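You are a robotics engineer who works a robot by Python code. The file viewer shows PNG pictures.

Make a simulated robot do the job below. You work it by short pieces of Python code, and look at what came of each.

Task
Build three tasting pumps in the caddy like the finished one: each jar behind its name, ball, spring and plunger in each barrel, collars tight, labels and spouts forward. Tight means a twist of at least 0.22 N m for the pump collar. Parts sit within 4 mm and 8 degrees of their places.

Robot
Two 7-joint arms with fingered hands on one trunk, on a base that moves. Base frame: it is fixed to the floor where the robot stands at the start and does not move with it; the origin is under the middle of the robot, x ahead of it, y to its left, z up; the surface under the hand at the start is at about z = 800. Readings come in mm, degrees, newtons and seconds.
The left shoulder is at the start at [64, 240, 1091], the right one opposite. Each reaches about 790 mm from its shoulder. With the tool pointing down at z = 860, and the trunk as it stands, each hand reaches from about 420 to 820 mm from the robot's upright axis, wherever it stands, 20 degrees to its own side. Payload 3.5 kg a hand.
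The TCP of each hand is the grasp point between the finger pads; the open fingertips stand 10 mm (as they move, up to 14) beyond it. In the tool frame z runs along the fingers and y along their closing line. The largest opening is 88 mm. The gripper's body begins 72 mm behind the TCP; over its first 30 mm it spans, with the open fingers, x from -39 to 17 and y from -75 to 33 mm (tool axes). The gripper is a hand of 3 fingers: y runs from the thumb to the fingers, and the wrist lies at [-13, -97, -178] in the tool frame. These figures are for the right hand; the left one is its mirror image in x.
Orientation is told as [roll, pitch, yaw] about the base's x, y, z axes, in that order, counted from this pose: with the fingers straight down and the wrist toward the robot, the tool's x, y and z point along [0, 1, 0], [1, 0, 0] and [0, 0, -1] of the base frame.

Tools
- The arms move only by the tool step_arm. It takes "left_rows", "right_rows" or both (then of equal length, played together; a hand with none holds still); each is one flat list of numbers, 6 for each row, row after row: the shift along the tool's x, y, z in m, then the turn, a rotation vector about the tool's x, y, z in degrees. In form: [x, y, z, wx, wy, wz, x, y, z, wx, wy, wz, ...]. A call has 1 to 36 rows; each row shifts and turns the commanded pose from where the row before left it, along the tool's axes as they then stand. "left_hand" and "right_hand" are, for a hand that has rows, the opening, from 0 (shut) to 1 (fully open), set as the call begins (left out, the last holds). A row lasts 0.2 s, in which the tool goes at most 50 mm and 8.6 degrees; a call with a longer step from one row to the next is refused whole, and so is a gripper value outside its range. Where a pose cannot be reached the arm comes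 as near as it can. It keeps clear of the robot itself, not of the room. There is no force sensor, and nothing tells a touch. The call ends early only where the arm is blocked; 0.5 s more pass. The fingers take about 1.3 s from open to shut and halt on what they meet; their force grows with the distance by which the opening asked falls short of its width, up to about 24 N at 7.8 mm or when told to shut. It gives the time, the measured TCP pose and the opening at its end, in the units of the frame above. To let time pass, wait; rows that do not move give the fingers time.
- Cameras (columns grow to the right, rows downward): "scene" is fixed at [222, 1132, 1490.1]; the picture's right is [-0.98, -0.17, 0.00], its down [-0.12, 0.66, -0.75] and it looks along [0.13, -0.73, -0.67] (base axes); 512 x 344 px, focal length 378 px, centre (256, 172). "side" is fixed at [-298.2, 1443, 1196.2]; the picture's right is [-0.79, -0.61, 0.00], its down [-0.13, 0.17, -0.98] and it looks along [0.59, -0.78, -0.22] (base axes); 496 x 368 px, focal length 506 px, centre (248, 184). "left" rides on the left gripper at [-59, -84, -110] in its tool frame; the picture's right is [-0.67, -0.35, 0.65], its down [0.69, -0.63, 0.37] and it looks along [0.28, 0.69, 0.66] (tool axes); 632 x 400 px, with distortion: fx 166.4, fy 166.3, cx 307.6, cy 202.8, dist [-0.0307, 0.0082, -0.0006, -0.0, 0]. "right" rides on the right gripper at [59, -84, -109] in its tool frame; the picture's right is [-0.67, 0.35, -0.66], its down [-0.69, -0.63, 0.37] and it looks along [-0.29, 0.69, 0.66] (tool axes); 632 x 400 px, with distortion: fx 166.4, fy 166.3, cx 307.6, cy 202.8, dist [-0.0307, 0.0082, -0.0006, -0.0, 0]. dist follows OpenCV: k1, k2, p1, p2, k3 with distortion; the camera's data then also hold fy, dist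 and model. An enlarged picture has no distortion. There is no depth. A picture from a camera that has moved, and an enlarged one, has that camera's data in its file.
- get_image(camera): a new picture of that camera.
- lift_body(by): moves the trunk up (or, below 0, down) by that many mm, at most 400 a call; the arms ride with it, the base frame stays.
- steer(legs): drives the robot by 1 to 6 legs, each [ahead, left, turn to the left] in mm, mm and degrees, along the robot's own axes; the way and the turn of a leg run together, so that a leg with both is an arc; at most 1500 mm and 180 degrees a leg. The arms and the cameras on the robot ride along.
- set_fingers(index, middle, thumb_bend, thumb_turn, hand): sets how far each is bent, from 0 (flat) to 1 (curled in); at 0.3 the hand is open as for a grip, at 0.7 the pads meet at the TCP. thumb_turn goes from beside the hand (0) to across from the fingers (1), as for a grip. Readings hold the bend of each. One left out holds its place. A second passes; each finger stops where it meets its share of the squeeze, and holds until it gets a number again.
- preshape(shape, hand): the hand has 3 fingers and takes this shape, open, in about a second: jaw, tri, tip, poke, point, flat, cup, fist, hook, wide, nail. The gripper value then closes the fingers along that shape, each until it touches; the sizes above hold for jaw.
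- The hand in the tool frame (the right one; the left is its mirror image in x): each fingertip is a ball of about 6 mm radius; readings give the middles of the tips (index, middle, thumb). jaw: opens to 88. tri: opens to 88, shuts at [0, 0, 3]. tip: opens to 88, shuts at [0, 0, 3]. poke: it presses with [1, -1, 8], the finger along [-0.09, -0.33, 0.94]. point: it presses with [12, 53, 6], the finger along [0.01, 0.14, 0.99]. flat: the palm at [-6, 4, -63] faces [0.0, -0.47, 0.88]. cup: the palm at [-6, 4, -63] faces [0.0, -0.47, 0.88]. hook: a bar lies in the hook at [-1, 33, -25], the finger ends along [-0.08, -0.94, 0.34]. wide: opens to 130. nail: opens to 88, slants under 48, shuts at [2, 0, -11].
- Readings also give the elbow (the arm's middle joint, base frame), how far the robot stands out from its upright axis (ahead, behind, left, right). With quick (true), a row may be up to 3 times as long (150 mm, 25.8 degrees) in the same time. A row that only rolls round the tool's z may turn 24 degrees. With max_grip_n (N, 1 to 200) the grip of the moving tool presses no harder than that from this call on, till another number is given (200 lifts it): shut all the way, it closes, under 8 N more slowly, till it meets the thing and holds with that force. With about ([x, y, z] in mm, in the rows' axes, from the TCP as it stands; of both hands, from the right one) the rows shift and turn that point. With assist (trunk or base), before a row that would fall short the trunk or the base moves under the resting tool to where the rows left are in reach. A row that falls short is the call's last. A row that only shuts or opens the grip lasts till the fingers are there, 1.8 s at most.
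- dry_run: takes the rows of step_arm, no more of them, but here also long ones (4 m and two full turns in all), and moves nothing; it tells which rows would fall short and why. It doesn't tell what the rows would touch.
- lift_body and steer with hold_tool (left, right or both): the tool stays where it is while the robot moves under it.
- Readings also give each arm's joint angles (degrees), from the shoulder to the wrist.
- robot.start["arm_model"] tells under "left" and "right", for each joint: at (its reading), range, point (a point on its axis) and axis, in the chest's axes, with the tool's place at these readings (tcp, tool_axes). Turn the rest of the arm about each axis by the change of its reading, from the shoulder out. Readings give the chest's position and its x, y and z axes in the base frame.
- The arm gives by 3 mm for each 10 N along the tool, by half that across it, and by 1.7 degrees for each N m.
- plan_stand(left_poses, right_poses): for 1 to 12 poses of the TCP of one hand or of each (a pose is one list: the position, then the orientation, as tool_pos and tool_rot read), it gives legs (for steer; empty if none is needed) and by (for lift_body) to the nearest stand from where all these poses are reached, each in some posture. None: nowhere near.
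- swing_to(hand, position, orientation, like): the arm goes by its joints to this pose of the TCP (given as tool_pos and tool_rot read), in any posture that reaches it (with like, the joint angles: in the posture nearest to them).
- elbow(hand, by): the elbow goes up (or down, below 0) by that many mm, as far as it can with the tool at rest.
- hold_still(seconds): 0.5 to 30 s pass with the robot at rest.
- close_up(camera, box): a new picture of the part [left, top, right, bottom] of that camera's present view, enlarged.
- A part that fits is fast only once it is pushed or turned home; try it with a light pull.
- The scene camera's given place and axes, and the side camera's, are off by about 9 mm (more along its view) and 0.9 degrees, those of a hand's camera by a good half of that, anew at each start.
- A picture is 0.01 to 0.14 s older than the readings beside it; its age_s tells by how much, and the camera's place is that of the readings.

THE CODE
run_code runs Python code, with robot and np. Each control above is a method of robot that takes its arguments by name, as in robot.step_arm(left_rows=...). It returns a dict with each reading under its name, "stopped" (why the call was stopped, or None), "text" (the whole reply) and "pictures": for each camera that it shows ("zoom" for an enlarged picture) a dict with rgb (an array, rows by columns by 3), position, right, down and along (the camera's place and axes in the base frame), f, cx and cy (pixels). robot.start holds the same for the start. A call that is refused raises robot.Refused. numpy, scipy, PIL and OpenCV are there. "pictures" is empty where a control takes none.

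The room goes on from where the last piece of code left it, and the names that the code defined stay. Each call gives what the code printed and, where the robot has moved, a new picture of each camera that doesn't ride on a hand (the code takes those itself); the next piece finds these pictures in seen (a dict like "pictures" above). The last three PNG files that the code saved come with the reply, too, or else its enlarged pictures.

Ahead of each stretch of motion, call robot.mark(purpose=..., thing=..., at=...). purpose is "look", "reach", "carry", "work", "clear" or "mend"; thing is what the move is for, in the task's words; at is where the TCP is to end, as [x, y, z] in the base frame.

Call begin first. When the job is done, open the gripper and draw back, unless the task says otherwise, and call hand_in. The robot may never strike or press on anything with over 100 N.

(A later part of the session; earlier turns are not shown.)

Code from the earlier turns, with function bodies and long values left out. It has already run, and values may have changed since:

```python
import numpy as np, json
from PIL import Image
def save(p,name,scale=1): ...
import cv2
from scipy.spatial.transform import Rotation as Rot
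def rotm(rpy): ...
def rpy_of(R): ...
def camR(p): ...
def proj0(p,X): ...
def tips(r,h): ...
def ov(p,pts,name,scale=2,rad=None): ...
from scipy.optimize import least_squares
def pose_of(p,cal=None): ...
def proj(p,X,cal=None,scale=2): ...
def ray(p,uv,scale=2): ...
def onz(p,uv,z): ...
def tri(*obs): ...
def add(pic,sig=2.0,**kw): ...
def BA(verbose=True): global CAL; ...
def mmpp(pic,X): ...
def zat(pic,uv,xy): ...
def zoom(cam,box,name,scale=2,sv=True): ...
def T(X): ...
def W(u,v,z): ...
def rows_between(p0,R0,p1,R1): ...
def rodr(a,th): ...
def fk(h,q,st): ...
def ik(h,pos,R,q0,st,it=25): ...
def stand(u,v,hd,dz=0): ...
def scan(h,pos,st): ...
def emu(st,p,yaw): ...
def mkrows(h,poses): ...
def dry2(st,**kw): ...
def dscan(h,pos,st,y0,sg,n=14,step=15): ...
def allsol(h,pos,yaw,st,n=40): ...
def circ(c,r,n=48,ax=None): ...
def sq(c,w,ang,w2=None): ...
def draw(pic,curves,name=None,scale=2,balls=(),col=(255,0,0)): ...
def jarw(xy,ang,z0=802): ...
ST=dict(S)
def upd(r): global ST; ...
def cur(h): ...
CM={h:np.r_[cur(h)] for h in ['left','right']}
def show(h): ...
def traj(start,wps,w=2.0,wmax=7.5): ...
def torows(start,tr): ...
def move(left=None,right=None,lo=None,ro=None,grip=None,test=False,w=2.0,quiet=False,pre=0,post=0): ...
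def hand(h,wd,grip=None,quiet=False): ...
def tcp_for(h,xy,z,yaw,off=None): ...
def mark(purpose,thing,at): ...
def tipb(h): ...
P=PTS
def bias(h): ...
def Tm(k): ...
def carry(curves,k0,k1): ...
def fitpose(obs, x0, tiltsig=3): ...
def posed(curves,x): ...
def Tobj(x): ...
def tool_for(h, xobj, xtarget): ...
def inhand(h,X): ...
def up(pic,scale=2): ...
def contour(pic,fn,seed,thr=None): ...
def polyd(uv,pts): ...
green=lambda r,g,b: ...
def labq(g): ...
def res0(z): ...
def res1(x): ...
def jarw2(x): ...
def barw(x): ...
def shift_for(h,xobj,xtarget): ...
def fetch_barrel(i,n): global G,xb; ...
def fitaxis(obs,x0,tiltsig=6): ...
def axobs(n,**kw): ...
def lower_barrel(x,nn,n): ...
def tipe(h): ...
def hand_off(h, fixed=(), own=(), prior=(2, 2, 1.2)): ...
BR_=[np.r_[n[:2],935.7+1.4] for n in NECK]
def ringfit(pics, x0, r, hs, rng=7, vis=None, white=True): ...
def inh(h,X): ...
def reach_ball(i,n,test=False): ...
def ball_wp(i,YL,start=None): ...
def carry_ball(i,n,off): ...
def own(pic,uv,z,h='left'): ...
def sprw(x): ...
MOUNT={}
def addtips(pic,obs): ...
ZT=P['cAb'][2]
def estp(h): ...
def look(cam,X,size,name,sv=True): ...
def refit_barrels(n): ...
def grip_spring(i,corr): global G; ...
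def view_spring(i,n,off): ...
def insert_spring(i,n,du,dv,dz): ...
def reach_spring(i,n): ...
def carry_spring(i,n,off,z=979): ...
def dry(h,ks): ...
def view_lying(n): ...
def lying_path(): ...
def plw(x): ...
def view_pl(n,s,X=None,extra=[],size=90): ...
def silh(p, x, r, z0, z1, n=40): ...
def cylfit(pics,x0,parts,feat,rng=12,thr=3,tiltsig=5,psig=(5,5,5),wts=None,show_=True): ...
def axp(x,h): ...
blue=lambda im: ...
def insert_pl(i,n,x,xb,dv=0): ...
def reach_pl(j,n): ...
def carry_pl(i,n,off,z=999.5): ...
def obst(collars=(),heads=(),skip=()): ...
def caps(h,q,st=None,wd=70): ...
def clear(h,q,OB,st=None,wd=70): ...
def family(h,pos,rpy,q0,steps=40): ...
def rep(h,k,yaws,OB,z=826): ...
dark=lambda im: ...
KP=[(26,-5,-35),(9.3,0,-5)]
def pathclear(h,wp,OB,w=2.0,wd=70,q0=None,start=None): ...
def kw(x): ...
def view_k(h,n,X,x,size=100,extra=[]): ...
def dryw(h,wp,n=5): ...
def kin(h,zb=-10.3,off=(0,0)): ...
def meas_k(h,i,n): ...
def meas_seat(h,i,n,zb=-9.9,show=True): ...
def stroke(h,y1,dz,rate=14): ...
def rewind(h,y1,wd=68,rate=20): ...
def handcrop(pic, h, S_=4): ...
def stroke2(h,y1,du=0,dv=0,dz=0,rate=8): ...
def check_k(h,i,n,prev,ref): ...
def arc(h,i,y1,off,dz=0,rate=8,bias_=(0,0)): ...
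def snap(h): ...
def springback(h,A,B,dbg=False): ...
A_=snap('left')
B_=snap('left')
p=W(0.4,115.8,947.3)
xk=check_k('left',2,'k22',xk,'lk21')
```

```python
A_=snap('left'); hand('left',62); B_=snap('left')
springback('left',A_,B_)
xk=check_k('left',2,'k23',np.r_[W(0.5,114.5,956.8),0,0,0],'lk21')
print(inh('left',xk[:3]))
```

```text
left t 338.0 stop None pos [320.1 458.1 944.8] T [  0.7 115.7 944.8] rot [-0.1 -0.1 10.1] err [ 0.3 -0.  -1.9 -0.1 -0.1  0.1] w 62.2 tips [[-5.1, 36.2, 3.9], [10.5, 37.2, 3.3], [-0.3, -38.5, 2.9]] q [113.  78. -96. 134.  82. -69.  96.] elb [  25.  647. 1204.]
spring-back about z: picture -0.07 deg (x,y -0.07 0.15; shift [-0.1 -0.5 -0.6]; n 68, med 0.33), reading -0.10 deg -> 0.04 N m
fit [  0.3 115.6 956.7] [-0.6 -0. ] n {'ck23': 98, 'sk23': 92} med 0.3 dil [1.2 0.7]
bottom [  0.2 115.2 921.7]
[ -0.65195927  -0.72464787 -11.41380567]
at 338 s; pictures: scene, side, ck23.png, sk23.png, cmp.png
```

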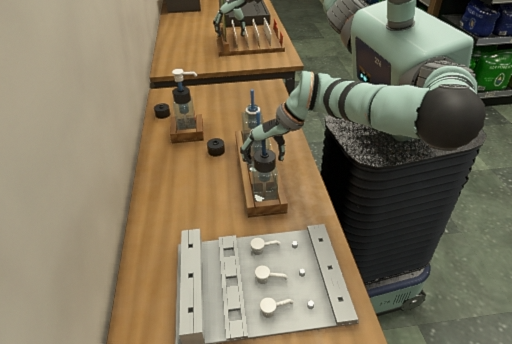

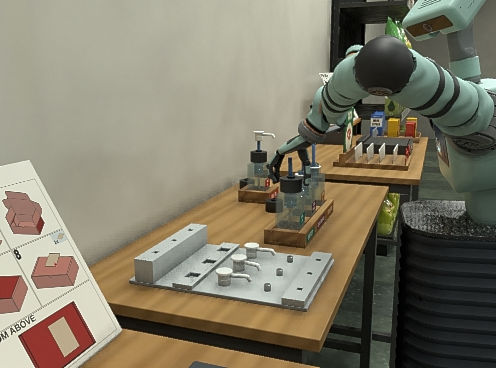

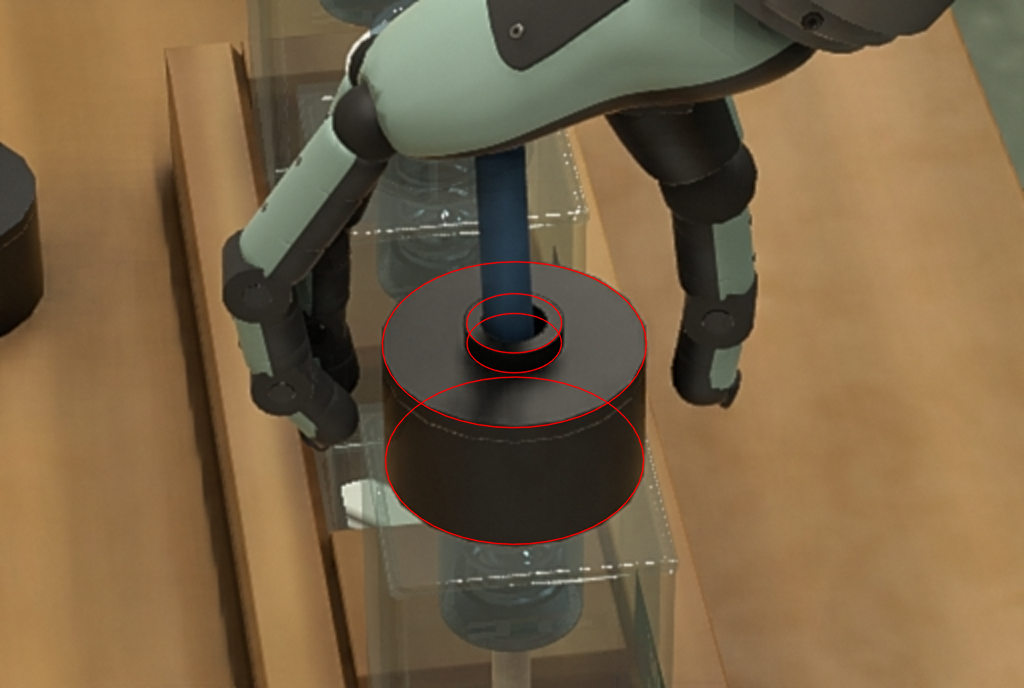

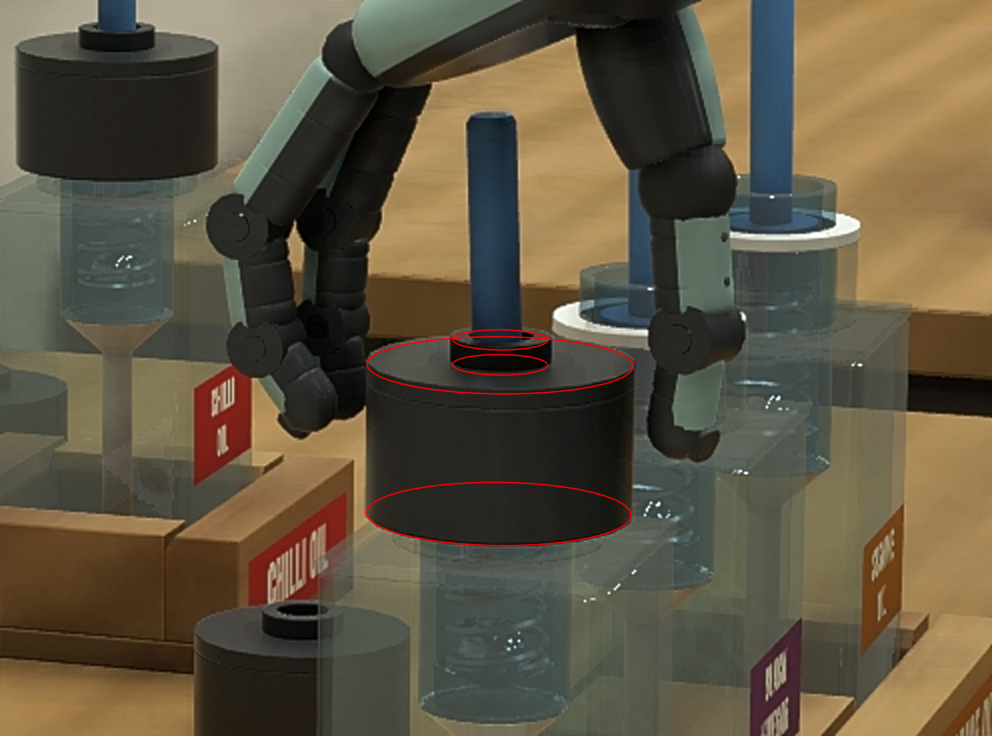

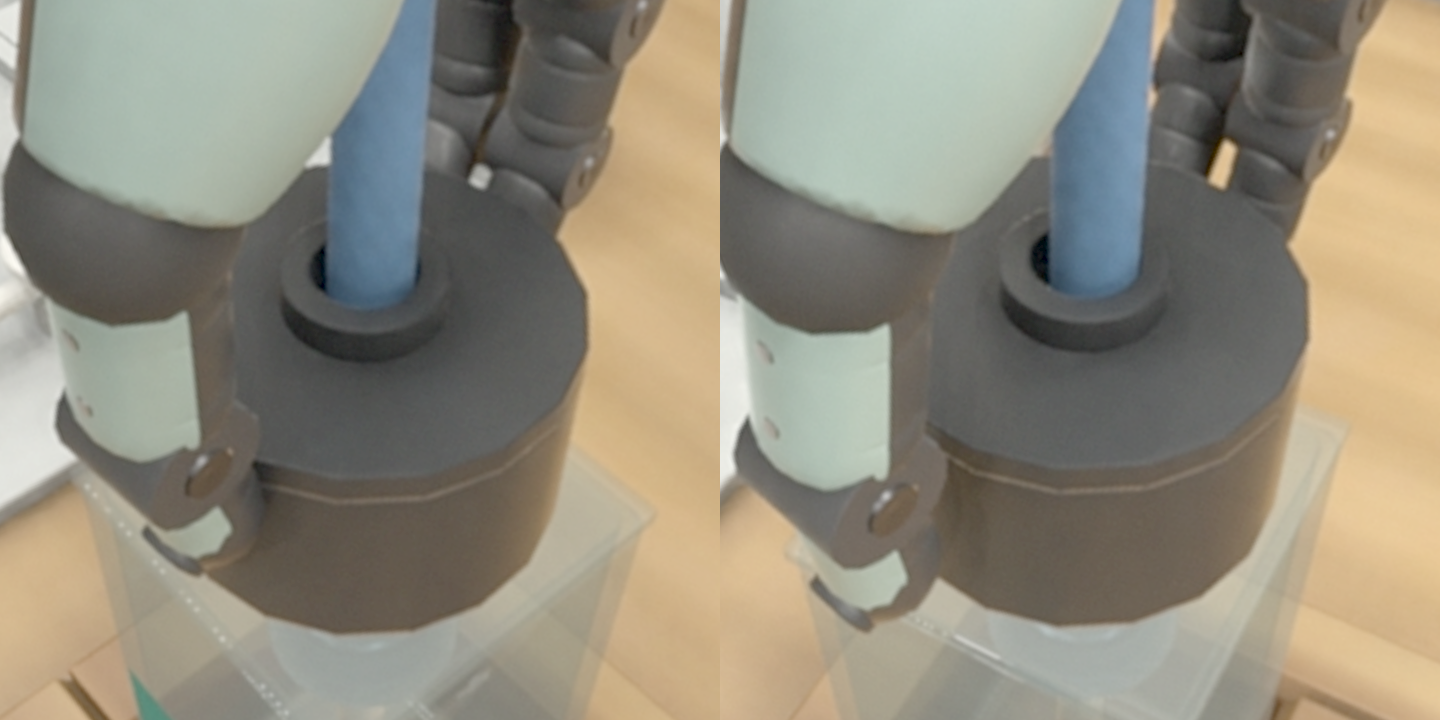

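```python
R=rotm([0,0,10]); p=CM['left'][:3]-1.6*R[:,0]-0.3*R[:,1]
move(left=[(p,10,3)],w=1,lo=0,grip=200,post=5); print(ST['left_bend'])
xk=check_k('left',2,'k24',xk,'lk23')
R0_=snap('left')
stroke2('left',0,dz=0.8,rate=5); print(ST['left_bend'])
xk=check_k('left',2,'k25',xk,'lk24')
```

```text
left t 340.2 stop None pos [320.4 457.4 943.3] T [  0.7 114.9 943.3] rot [ 0.  0. 10.] err [ 0.6  0.9 -3.4  0.   0.   0. ] w 38.5 tips [[-4.6, 27.1, 3.4], [9.0, 25.9, 2.8], [-0.8, -29.1, 3.6]] q [113.  78. -96. 134.  82. -69.  97.] elb [  26.  648. 1203.]
[0.51, 0.52, 0.55, 1.0]
fit [ -0.5 115.8 957. ] [-0.6 -0.7] n {'ck24': 72, 'sk24': 77} med 0.45 dil [1.5 0.9]
bottom [ -0.2 115.3 922. ]
left t 341.3 stop None pos [319.4 457.1 944.8] T [ -0.3 114.9 944.8] rot [0.  0.  0.4] err [-0.4  0.6 -1.1  0.   0.   0.4] w 38.3 tips [[-3.4, 27.2, 3.6], [9.9, 24.8, 2.7], [-4.1, -28.5, 3.3]] q [111.  80. -95. 133.  82. -62.  81.] elb [  14.  651. 1202.]
[0.51, 0.53, 0.55, 0.98]
fit [ -0.6 114.1 957.3] [-0.3 -0.8] n {'ck25': 73, 'sk25': 71} med 0.43 dil [1.4 0.6]
bottom [ -0.1 113.8 922.3]
at 341 s; pictures: scene, side, ck25.png, sk25.png, cmp.png
```

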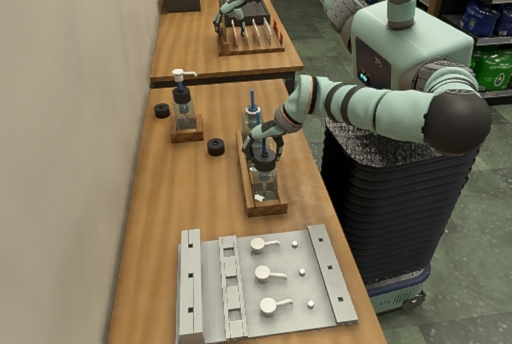

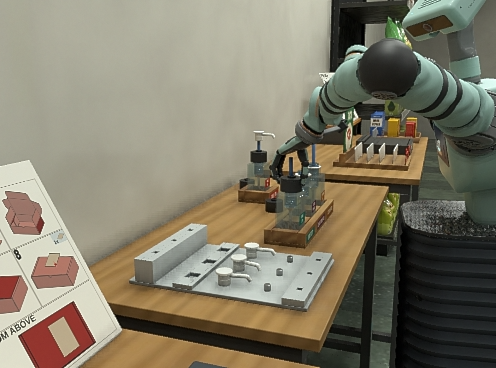

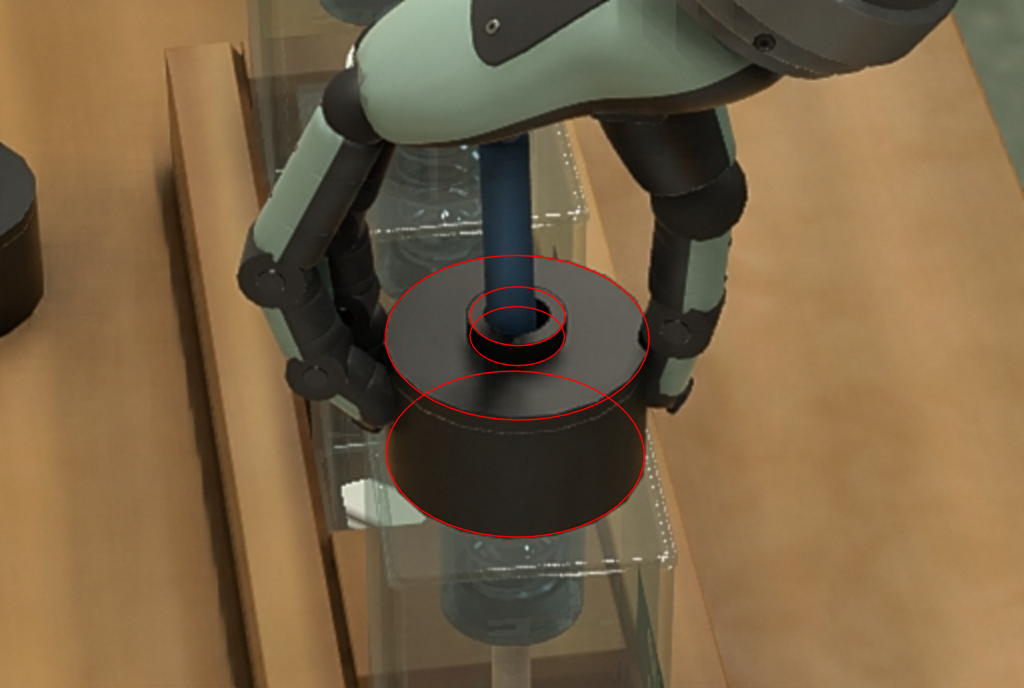

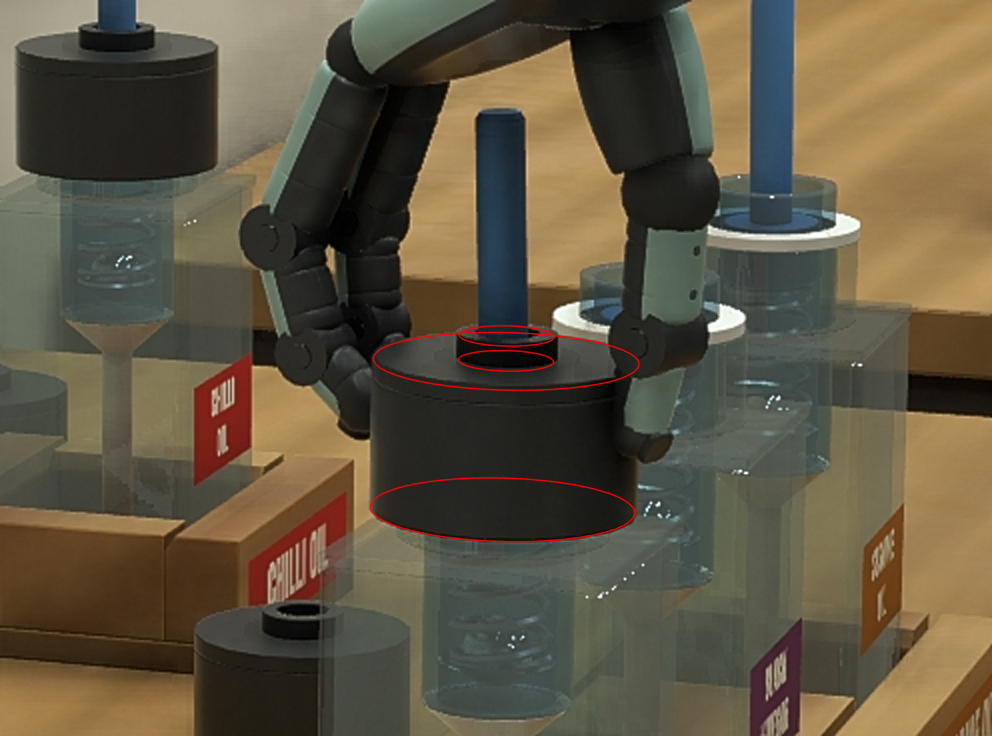

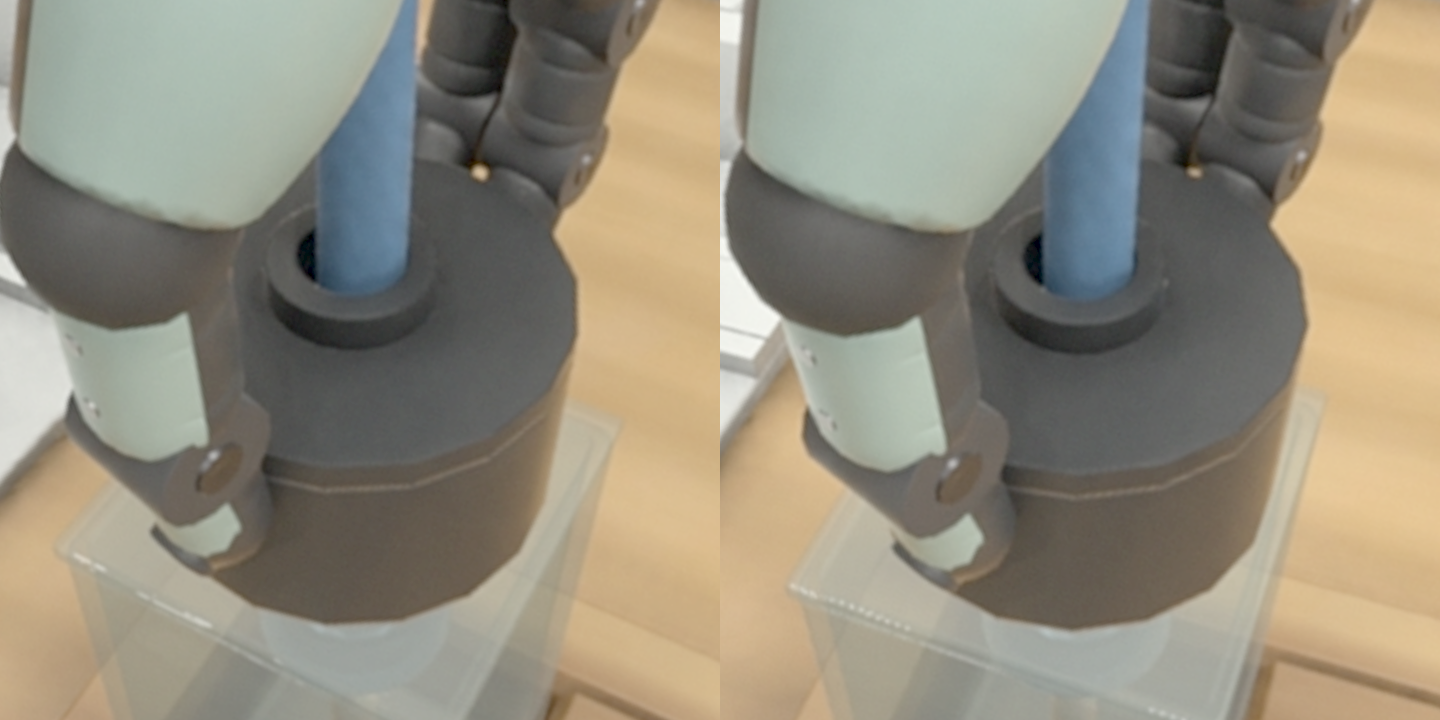

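```python
stroke2('left',-7,dz=0.3,rate=4); print(ST['left_bend'])
xk=check_k('left',2,'k26',xk,'lk25')
```

```text
left t 342.4 stop None pos [320.2 457.  943.4] T [  0.4 114.6 943.4] rot [ 0.1  0.3 -6. ] err [ 0.4  0.5 -2.2  0.1  0.3  1. ] w 38.3 tips [[-3.8, 27.5, 3.1], [9.9, 24.8, 2.7], [-4.1, -28.5, 3.3]] q [110.  82. -94. 132.  85. -57.  70.] elb [  10.  652. 1199.]
[0.5, 0.53, 0.55, 0.98]
fit [ -0.7 114.8 957.1] [-0.3 -0.6] n {'ck26': 68, 'sk26': 74} med 0.61 dil [1.3 0.8]
bottom [ -0.4 114.5 922.1]
at 342 s; pictures: scene, side, ck26.png, sk26.png, cmp.png
```

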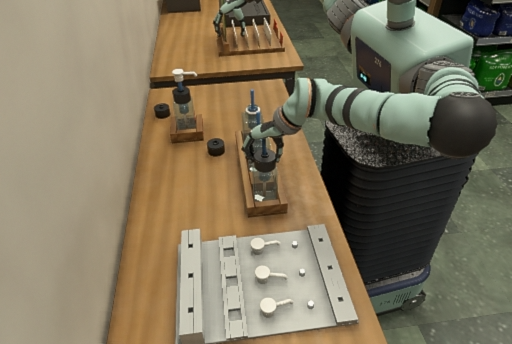

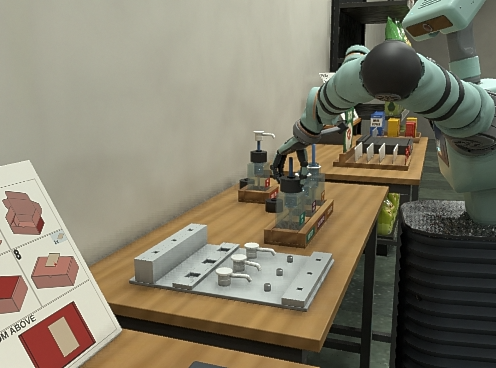

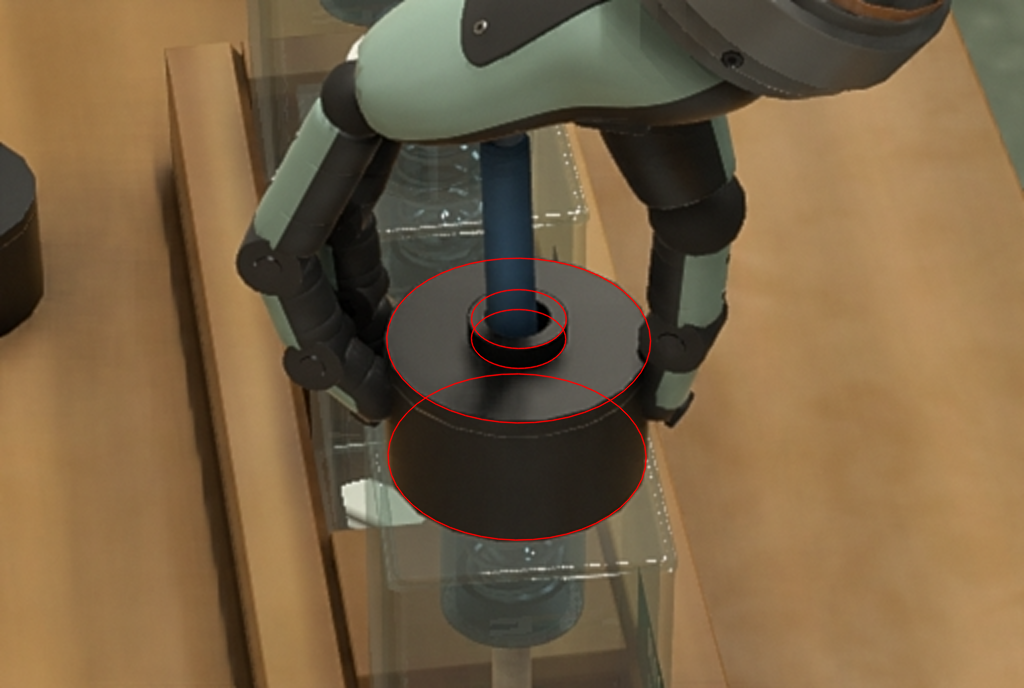

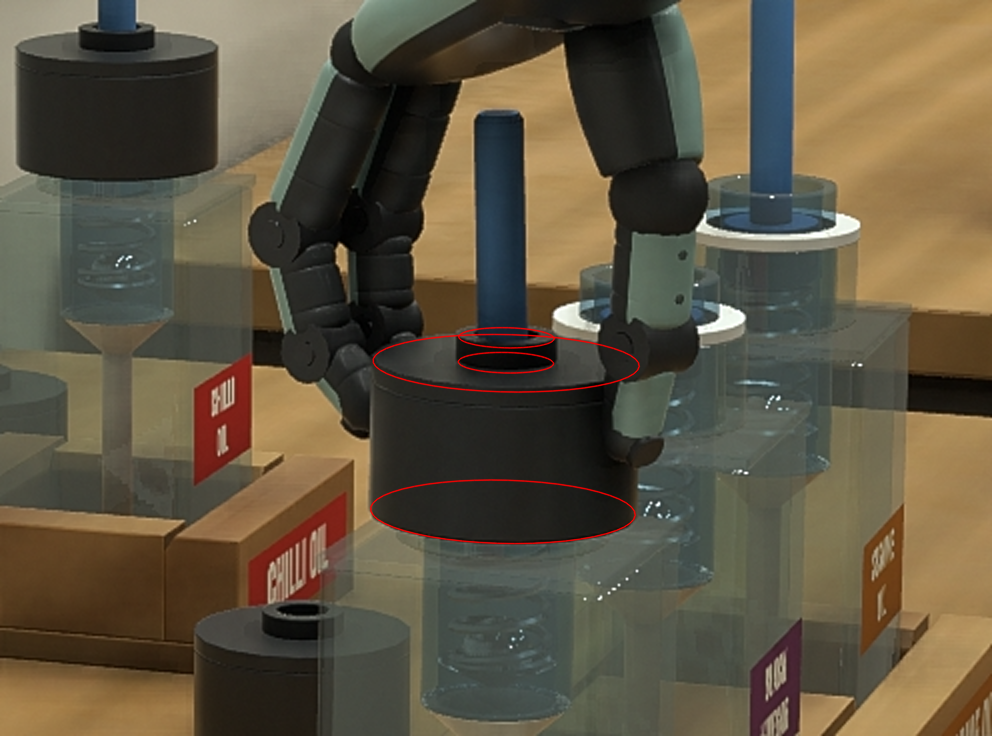

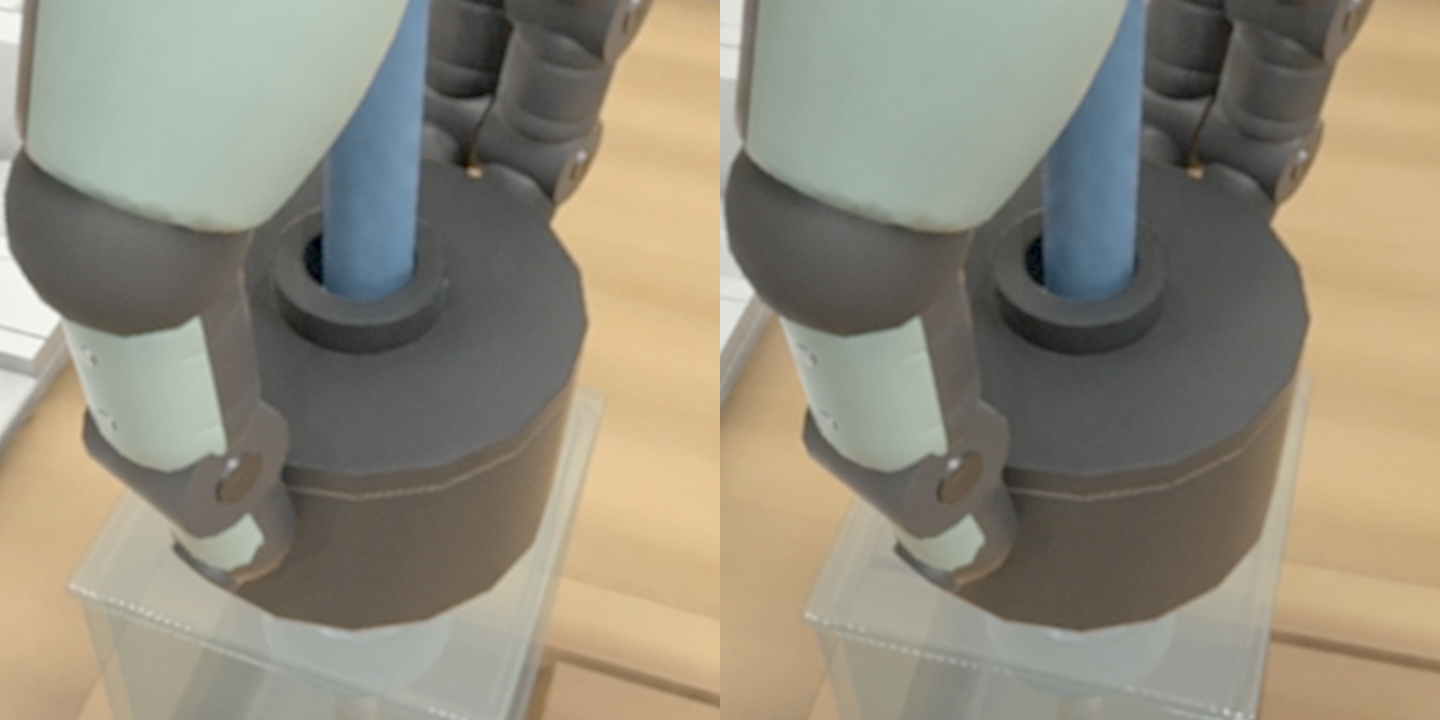

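```python
A_=snap('left'); hand('left',62); B_=snap('left')
springback('left',A_,B_,dbg=True)
look('left',np.r_[BR_[2][:2],950],130,'lk27',sv=False)
Image.fromarray(np.hstack([handcrop('lk26','left'),handcrop('lk27','left')])).save('cmp.png')
```

```text
left t 343.8 stop None pos [320.3 456.8 943.6] T [  0.5 114.4 943.6] rot [ 0.2  0.1 -7. ] err [ 0.5  0.3 -2.   0.2  0.1  0. ] w 63.9 tips [[-4.9, 36.5, 3.3], [8.7, 37.2, 3.3], [-0.4, -37.7, 2.6]] q [110.  82. -94. 132.  85. -56.  68.] elb [   6.  656. 1196.]
spring-back about z: picture -0.82 deg (x,y -0.04 0.06; shift [-1.2  0.9 -0.5]; n 114, med 0.47), reading -1.00 deg -> 0.48 N m
at 344 s; pictures: scene, side, dbg.png, cmp.png
```

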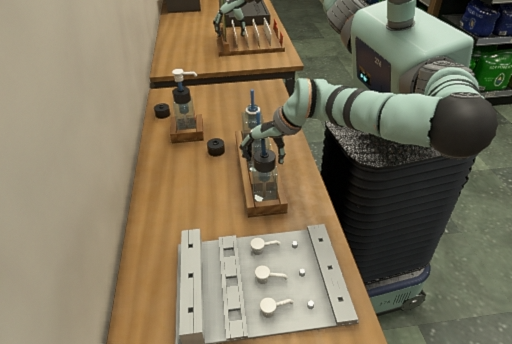

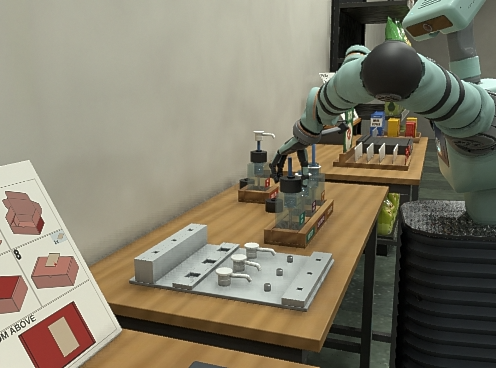

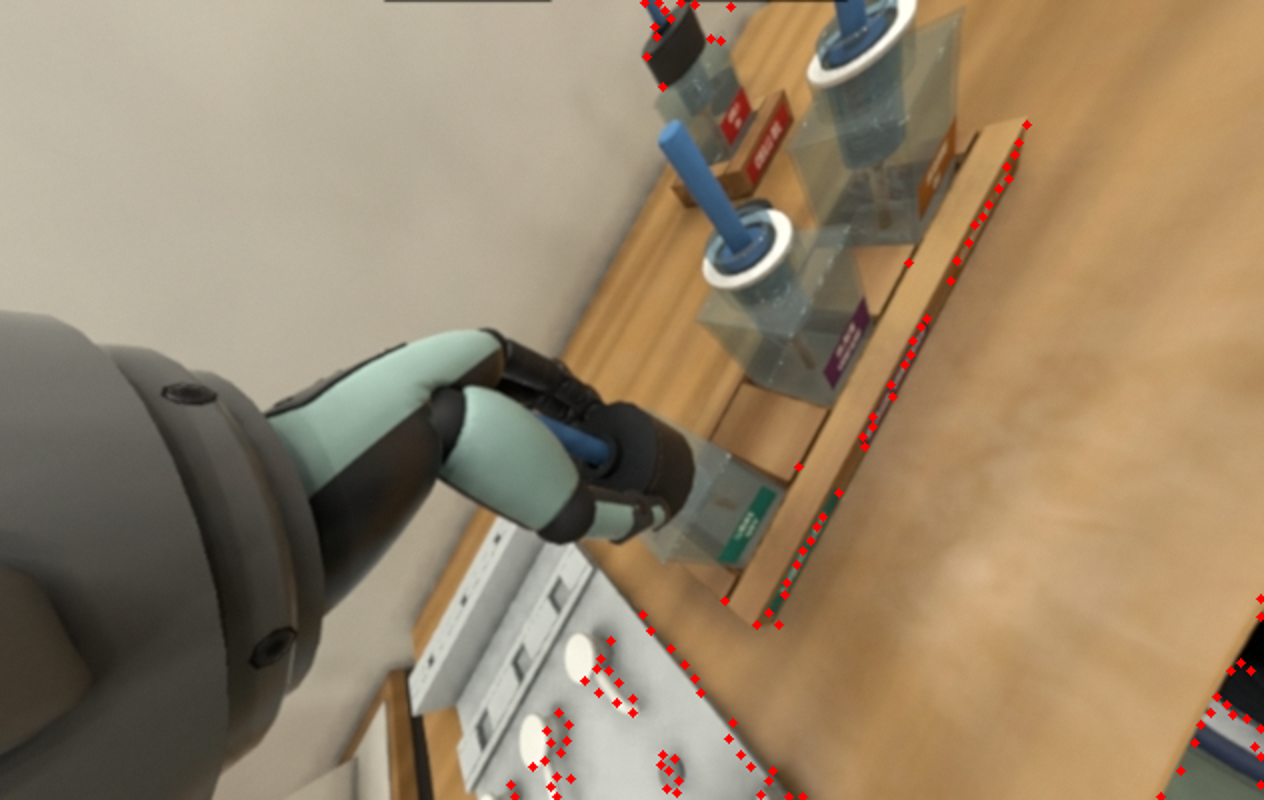

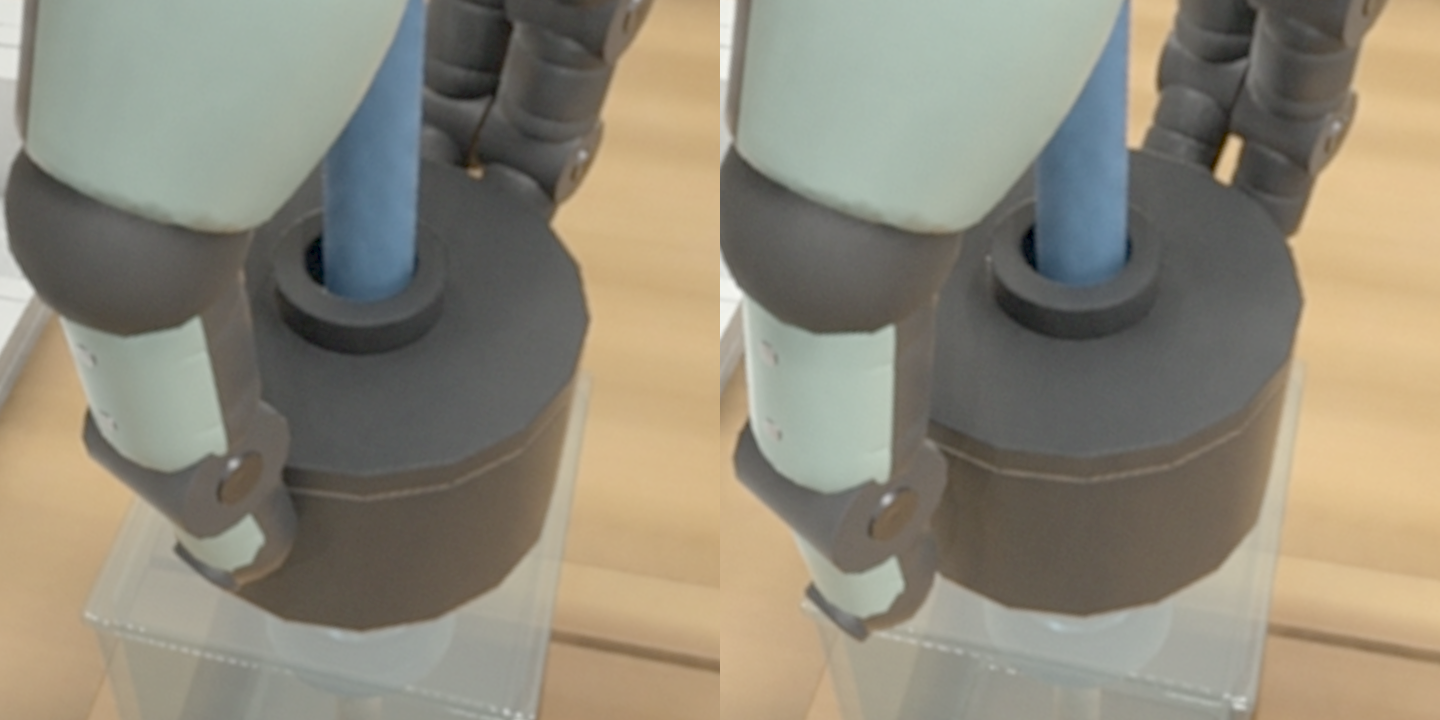

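```python
look('scene',P['kC']-[0,0,17],130,'ckC',sv=False); look('side',P['kC']+[0,0,20],160,'skC',sv=False)
xC=cylfit(['ckC'],np.r_[P['kC'],0,0,0],KP[:1],dark,tiltsig=0.1,psig=(3,3,0.05),show_=False); print(T(P['kC']))
cv=kw(xC)+[np.array([W(u,-470,ZT),W(u,-200,ZT)]) for u in(330,350)]
draw('ckC',cv); draw('skC',cv)
p=robot.get_image(camera='right')['pictures']['right']; Image.fromarray(p['rgb']).resize((1264,800),Image.BICUBIC).save('r.png')
```

```text
fit [ 285.3 -354.1  836.1] [-1.4 -0. ] n {'ckC': 114} med 0.33 dil [0.2]
[ 285.2 -355.2  836.1]
at 344 s; pictures: ckC.png, skC.png, r.png
```

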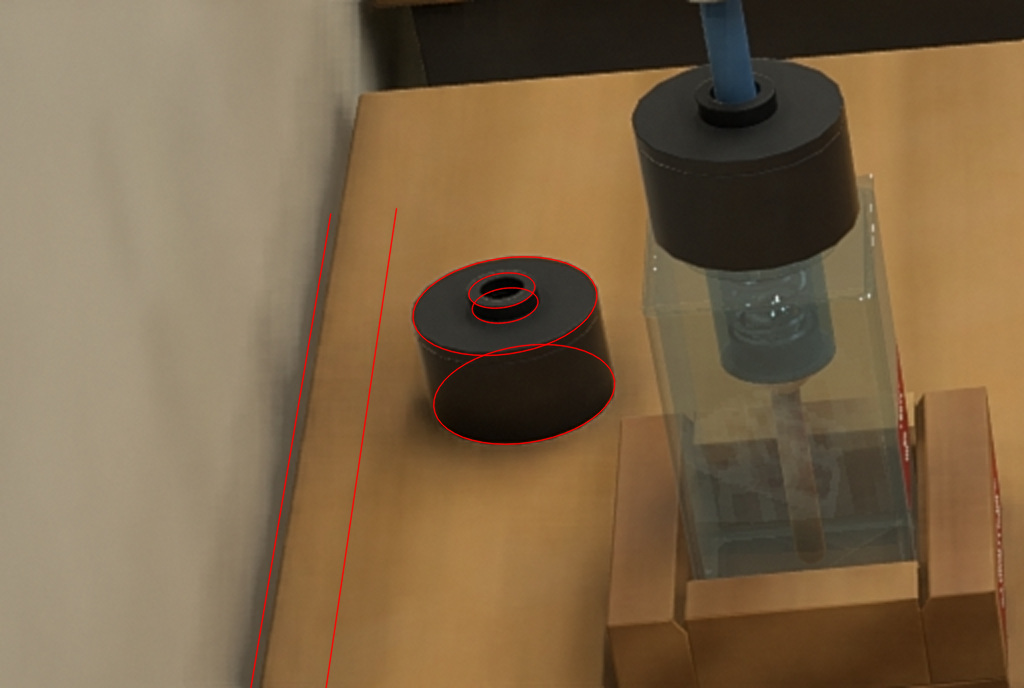

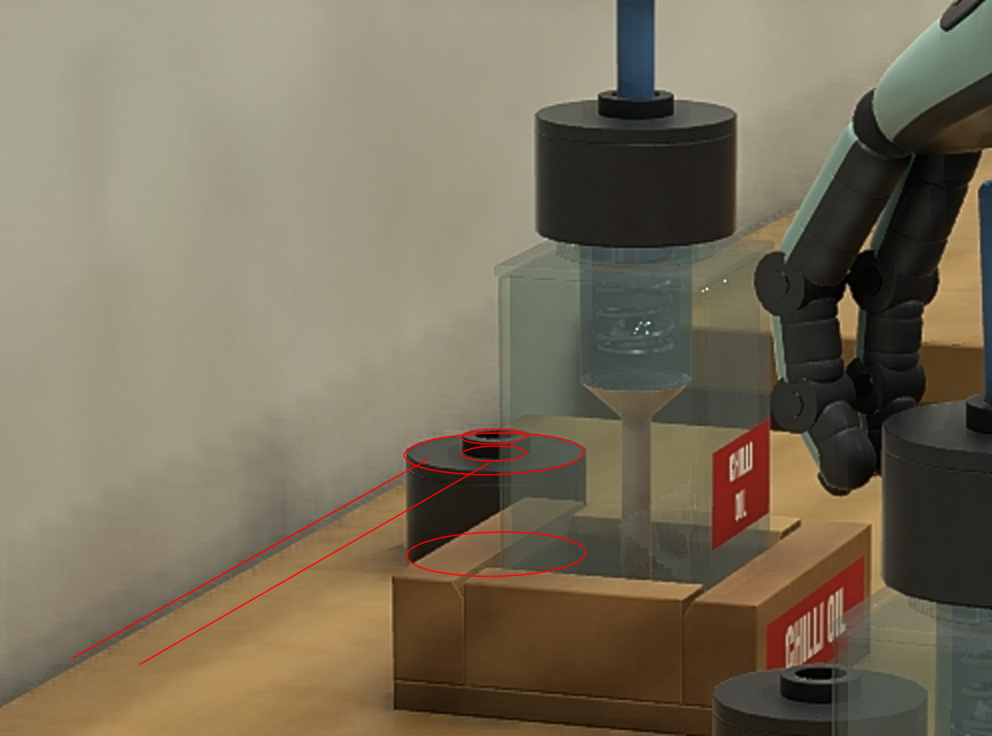

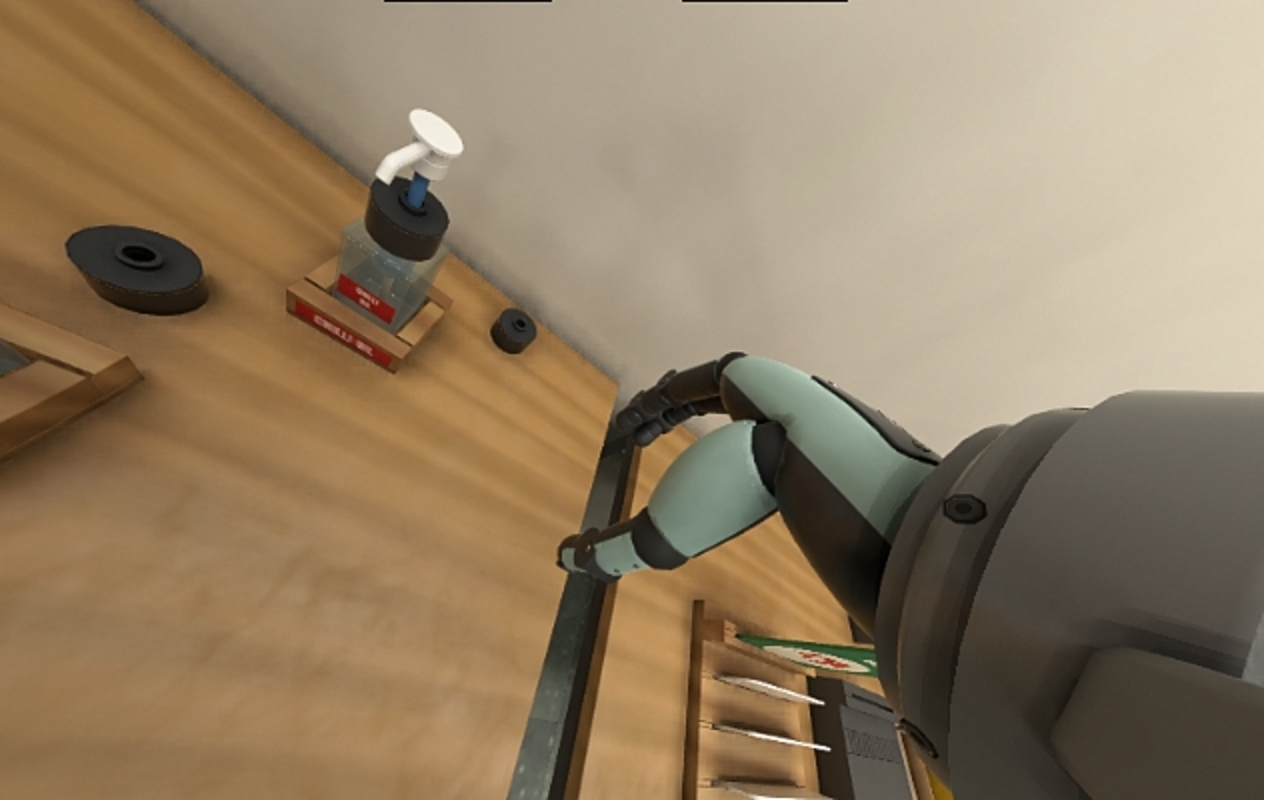

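```python
import inspect
for c in ('scene','right','side'):
    p=robot.get_image(camera=c)['pictures'][c]; Image.fromarray(p['rgb']).resize((p['rgb'].shape[1]*2,p['rgb'].shape[0]*2),Image.BICUBIC).save('full_'+c+'.png')
print(T(xC[:3]),T(P['kC']),T(P['kA']))
OB=obst(collars=(2,))
pC=tcp_for('right',xC[:2],826,25)
q,out=pathclear('right',[(W(150,-390,1040),20),(pC+[0,0,90],25),(pC,25)],OB,wd=62)
print(dryw('right',[(W(150,-390,1040),20),(pC+[0,0,90],25),(pC,25)]))
```

```text
[ 285.3 -354.1  836.1] [ 285.2 -355.2  836.1] [ 112.8 -118.4  836.2]
12 rows; least ((26, 'cam', 'mjar'), 1131, np.float64(0.0)) row 11 ; end ((26, 'cam', 'mjar'), 1131, np.float64(0.0))
every row is in reach
at 344 s; pictures: scene, side, full_scene.png, full_right.png, full_side.png
```

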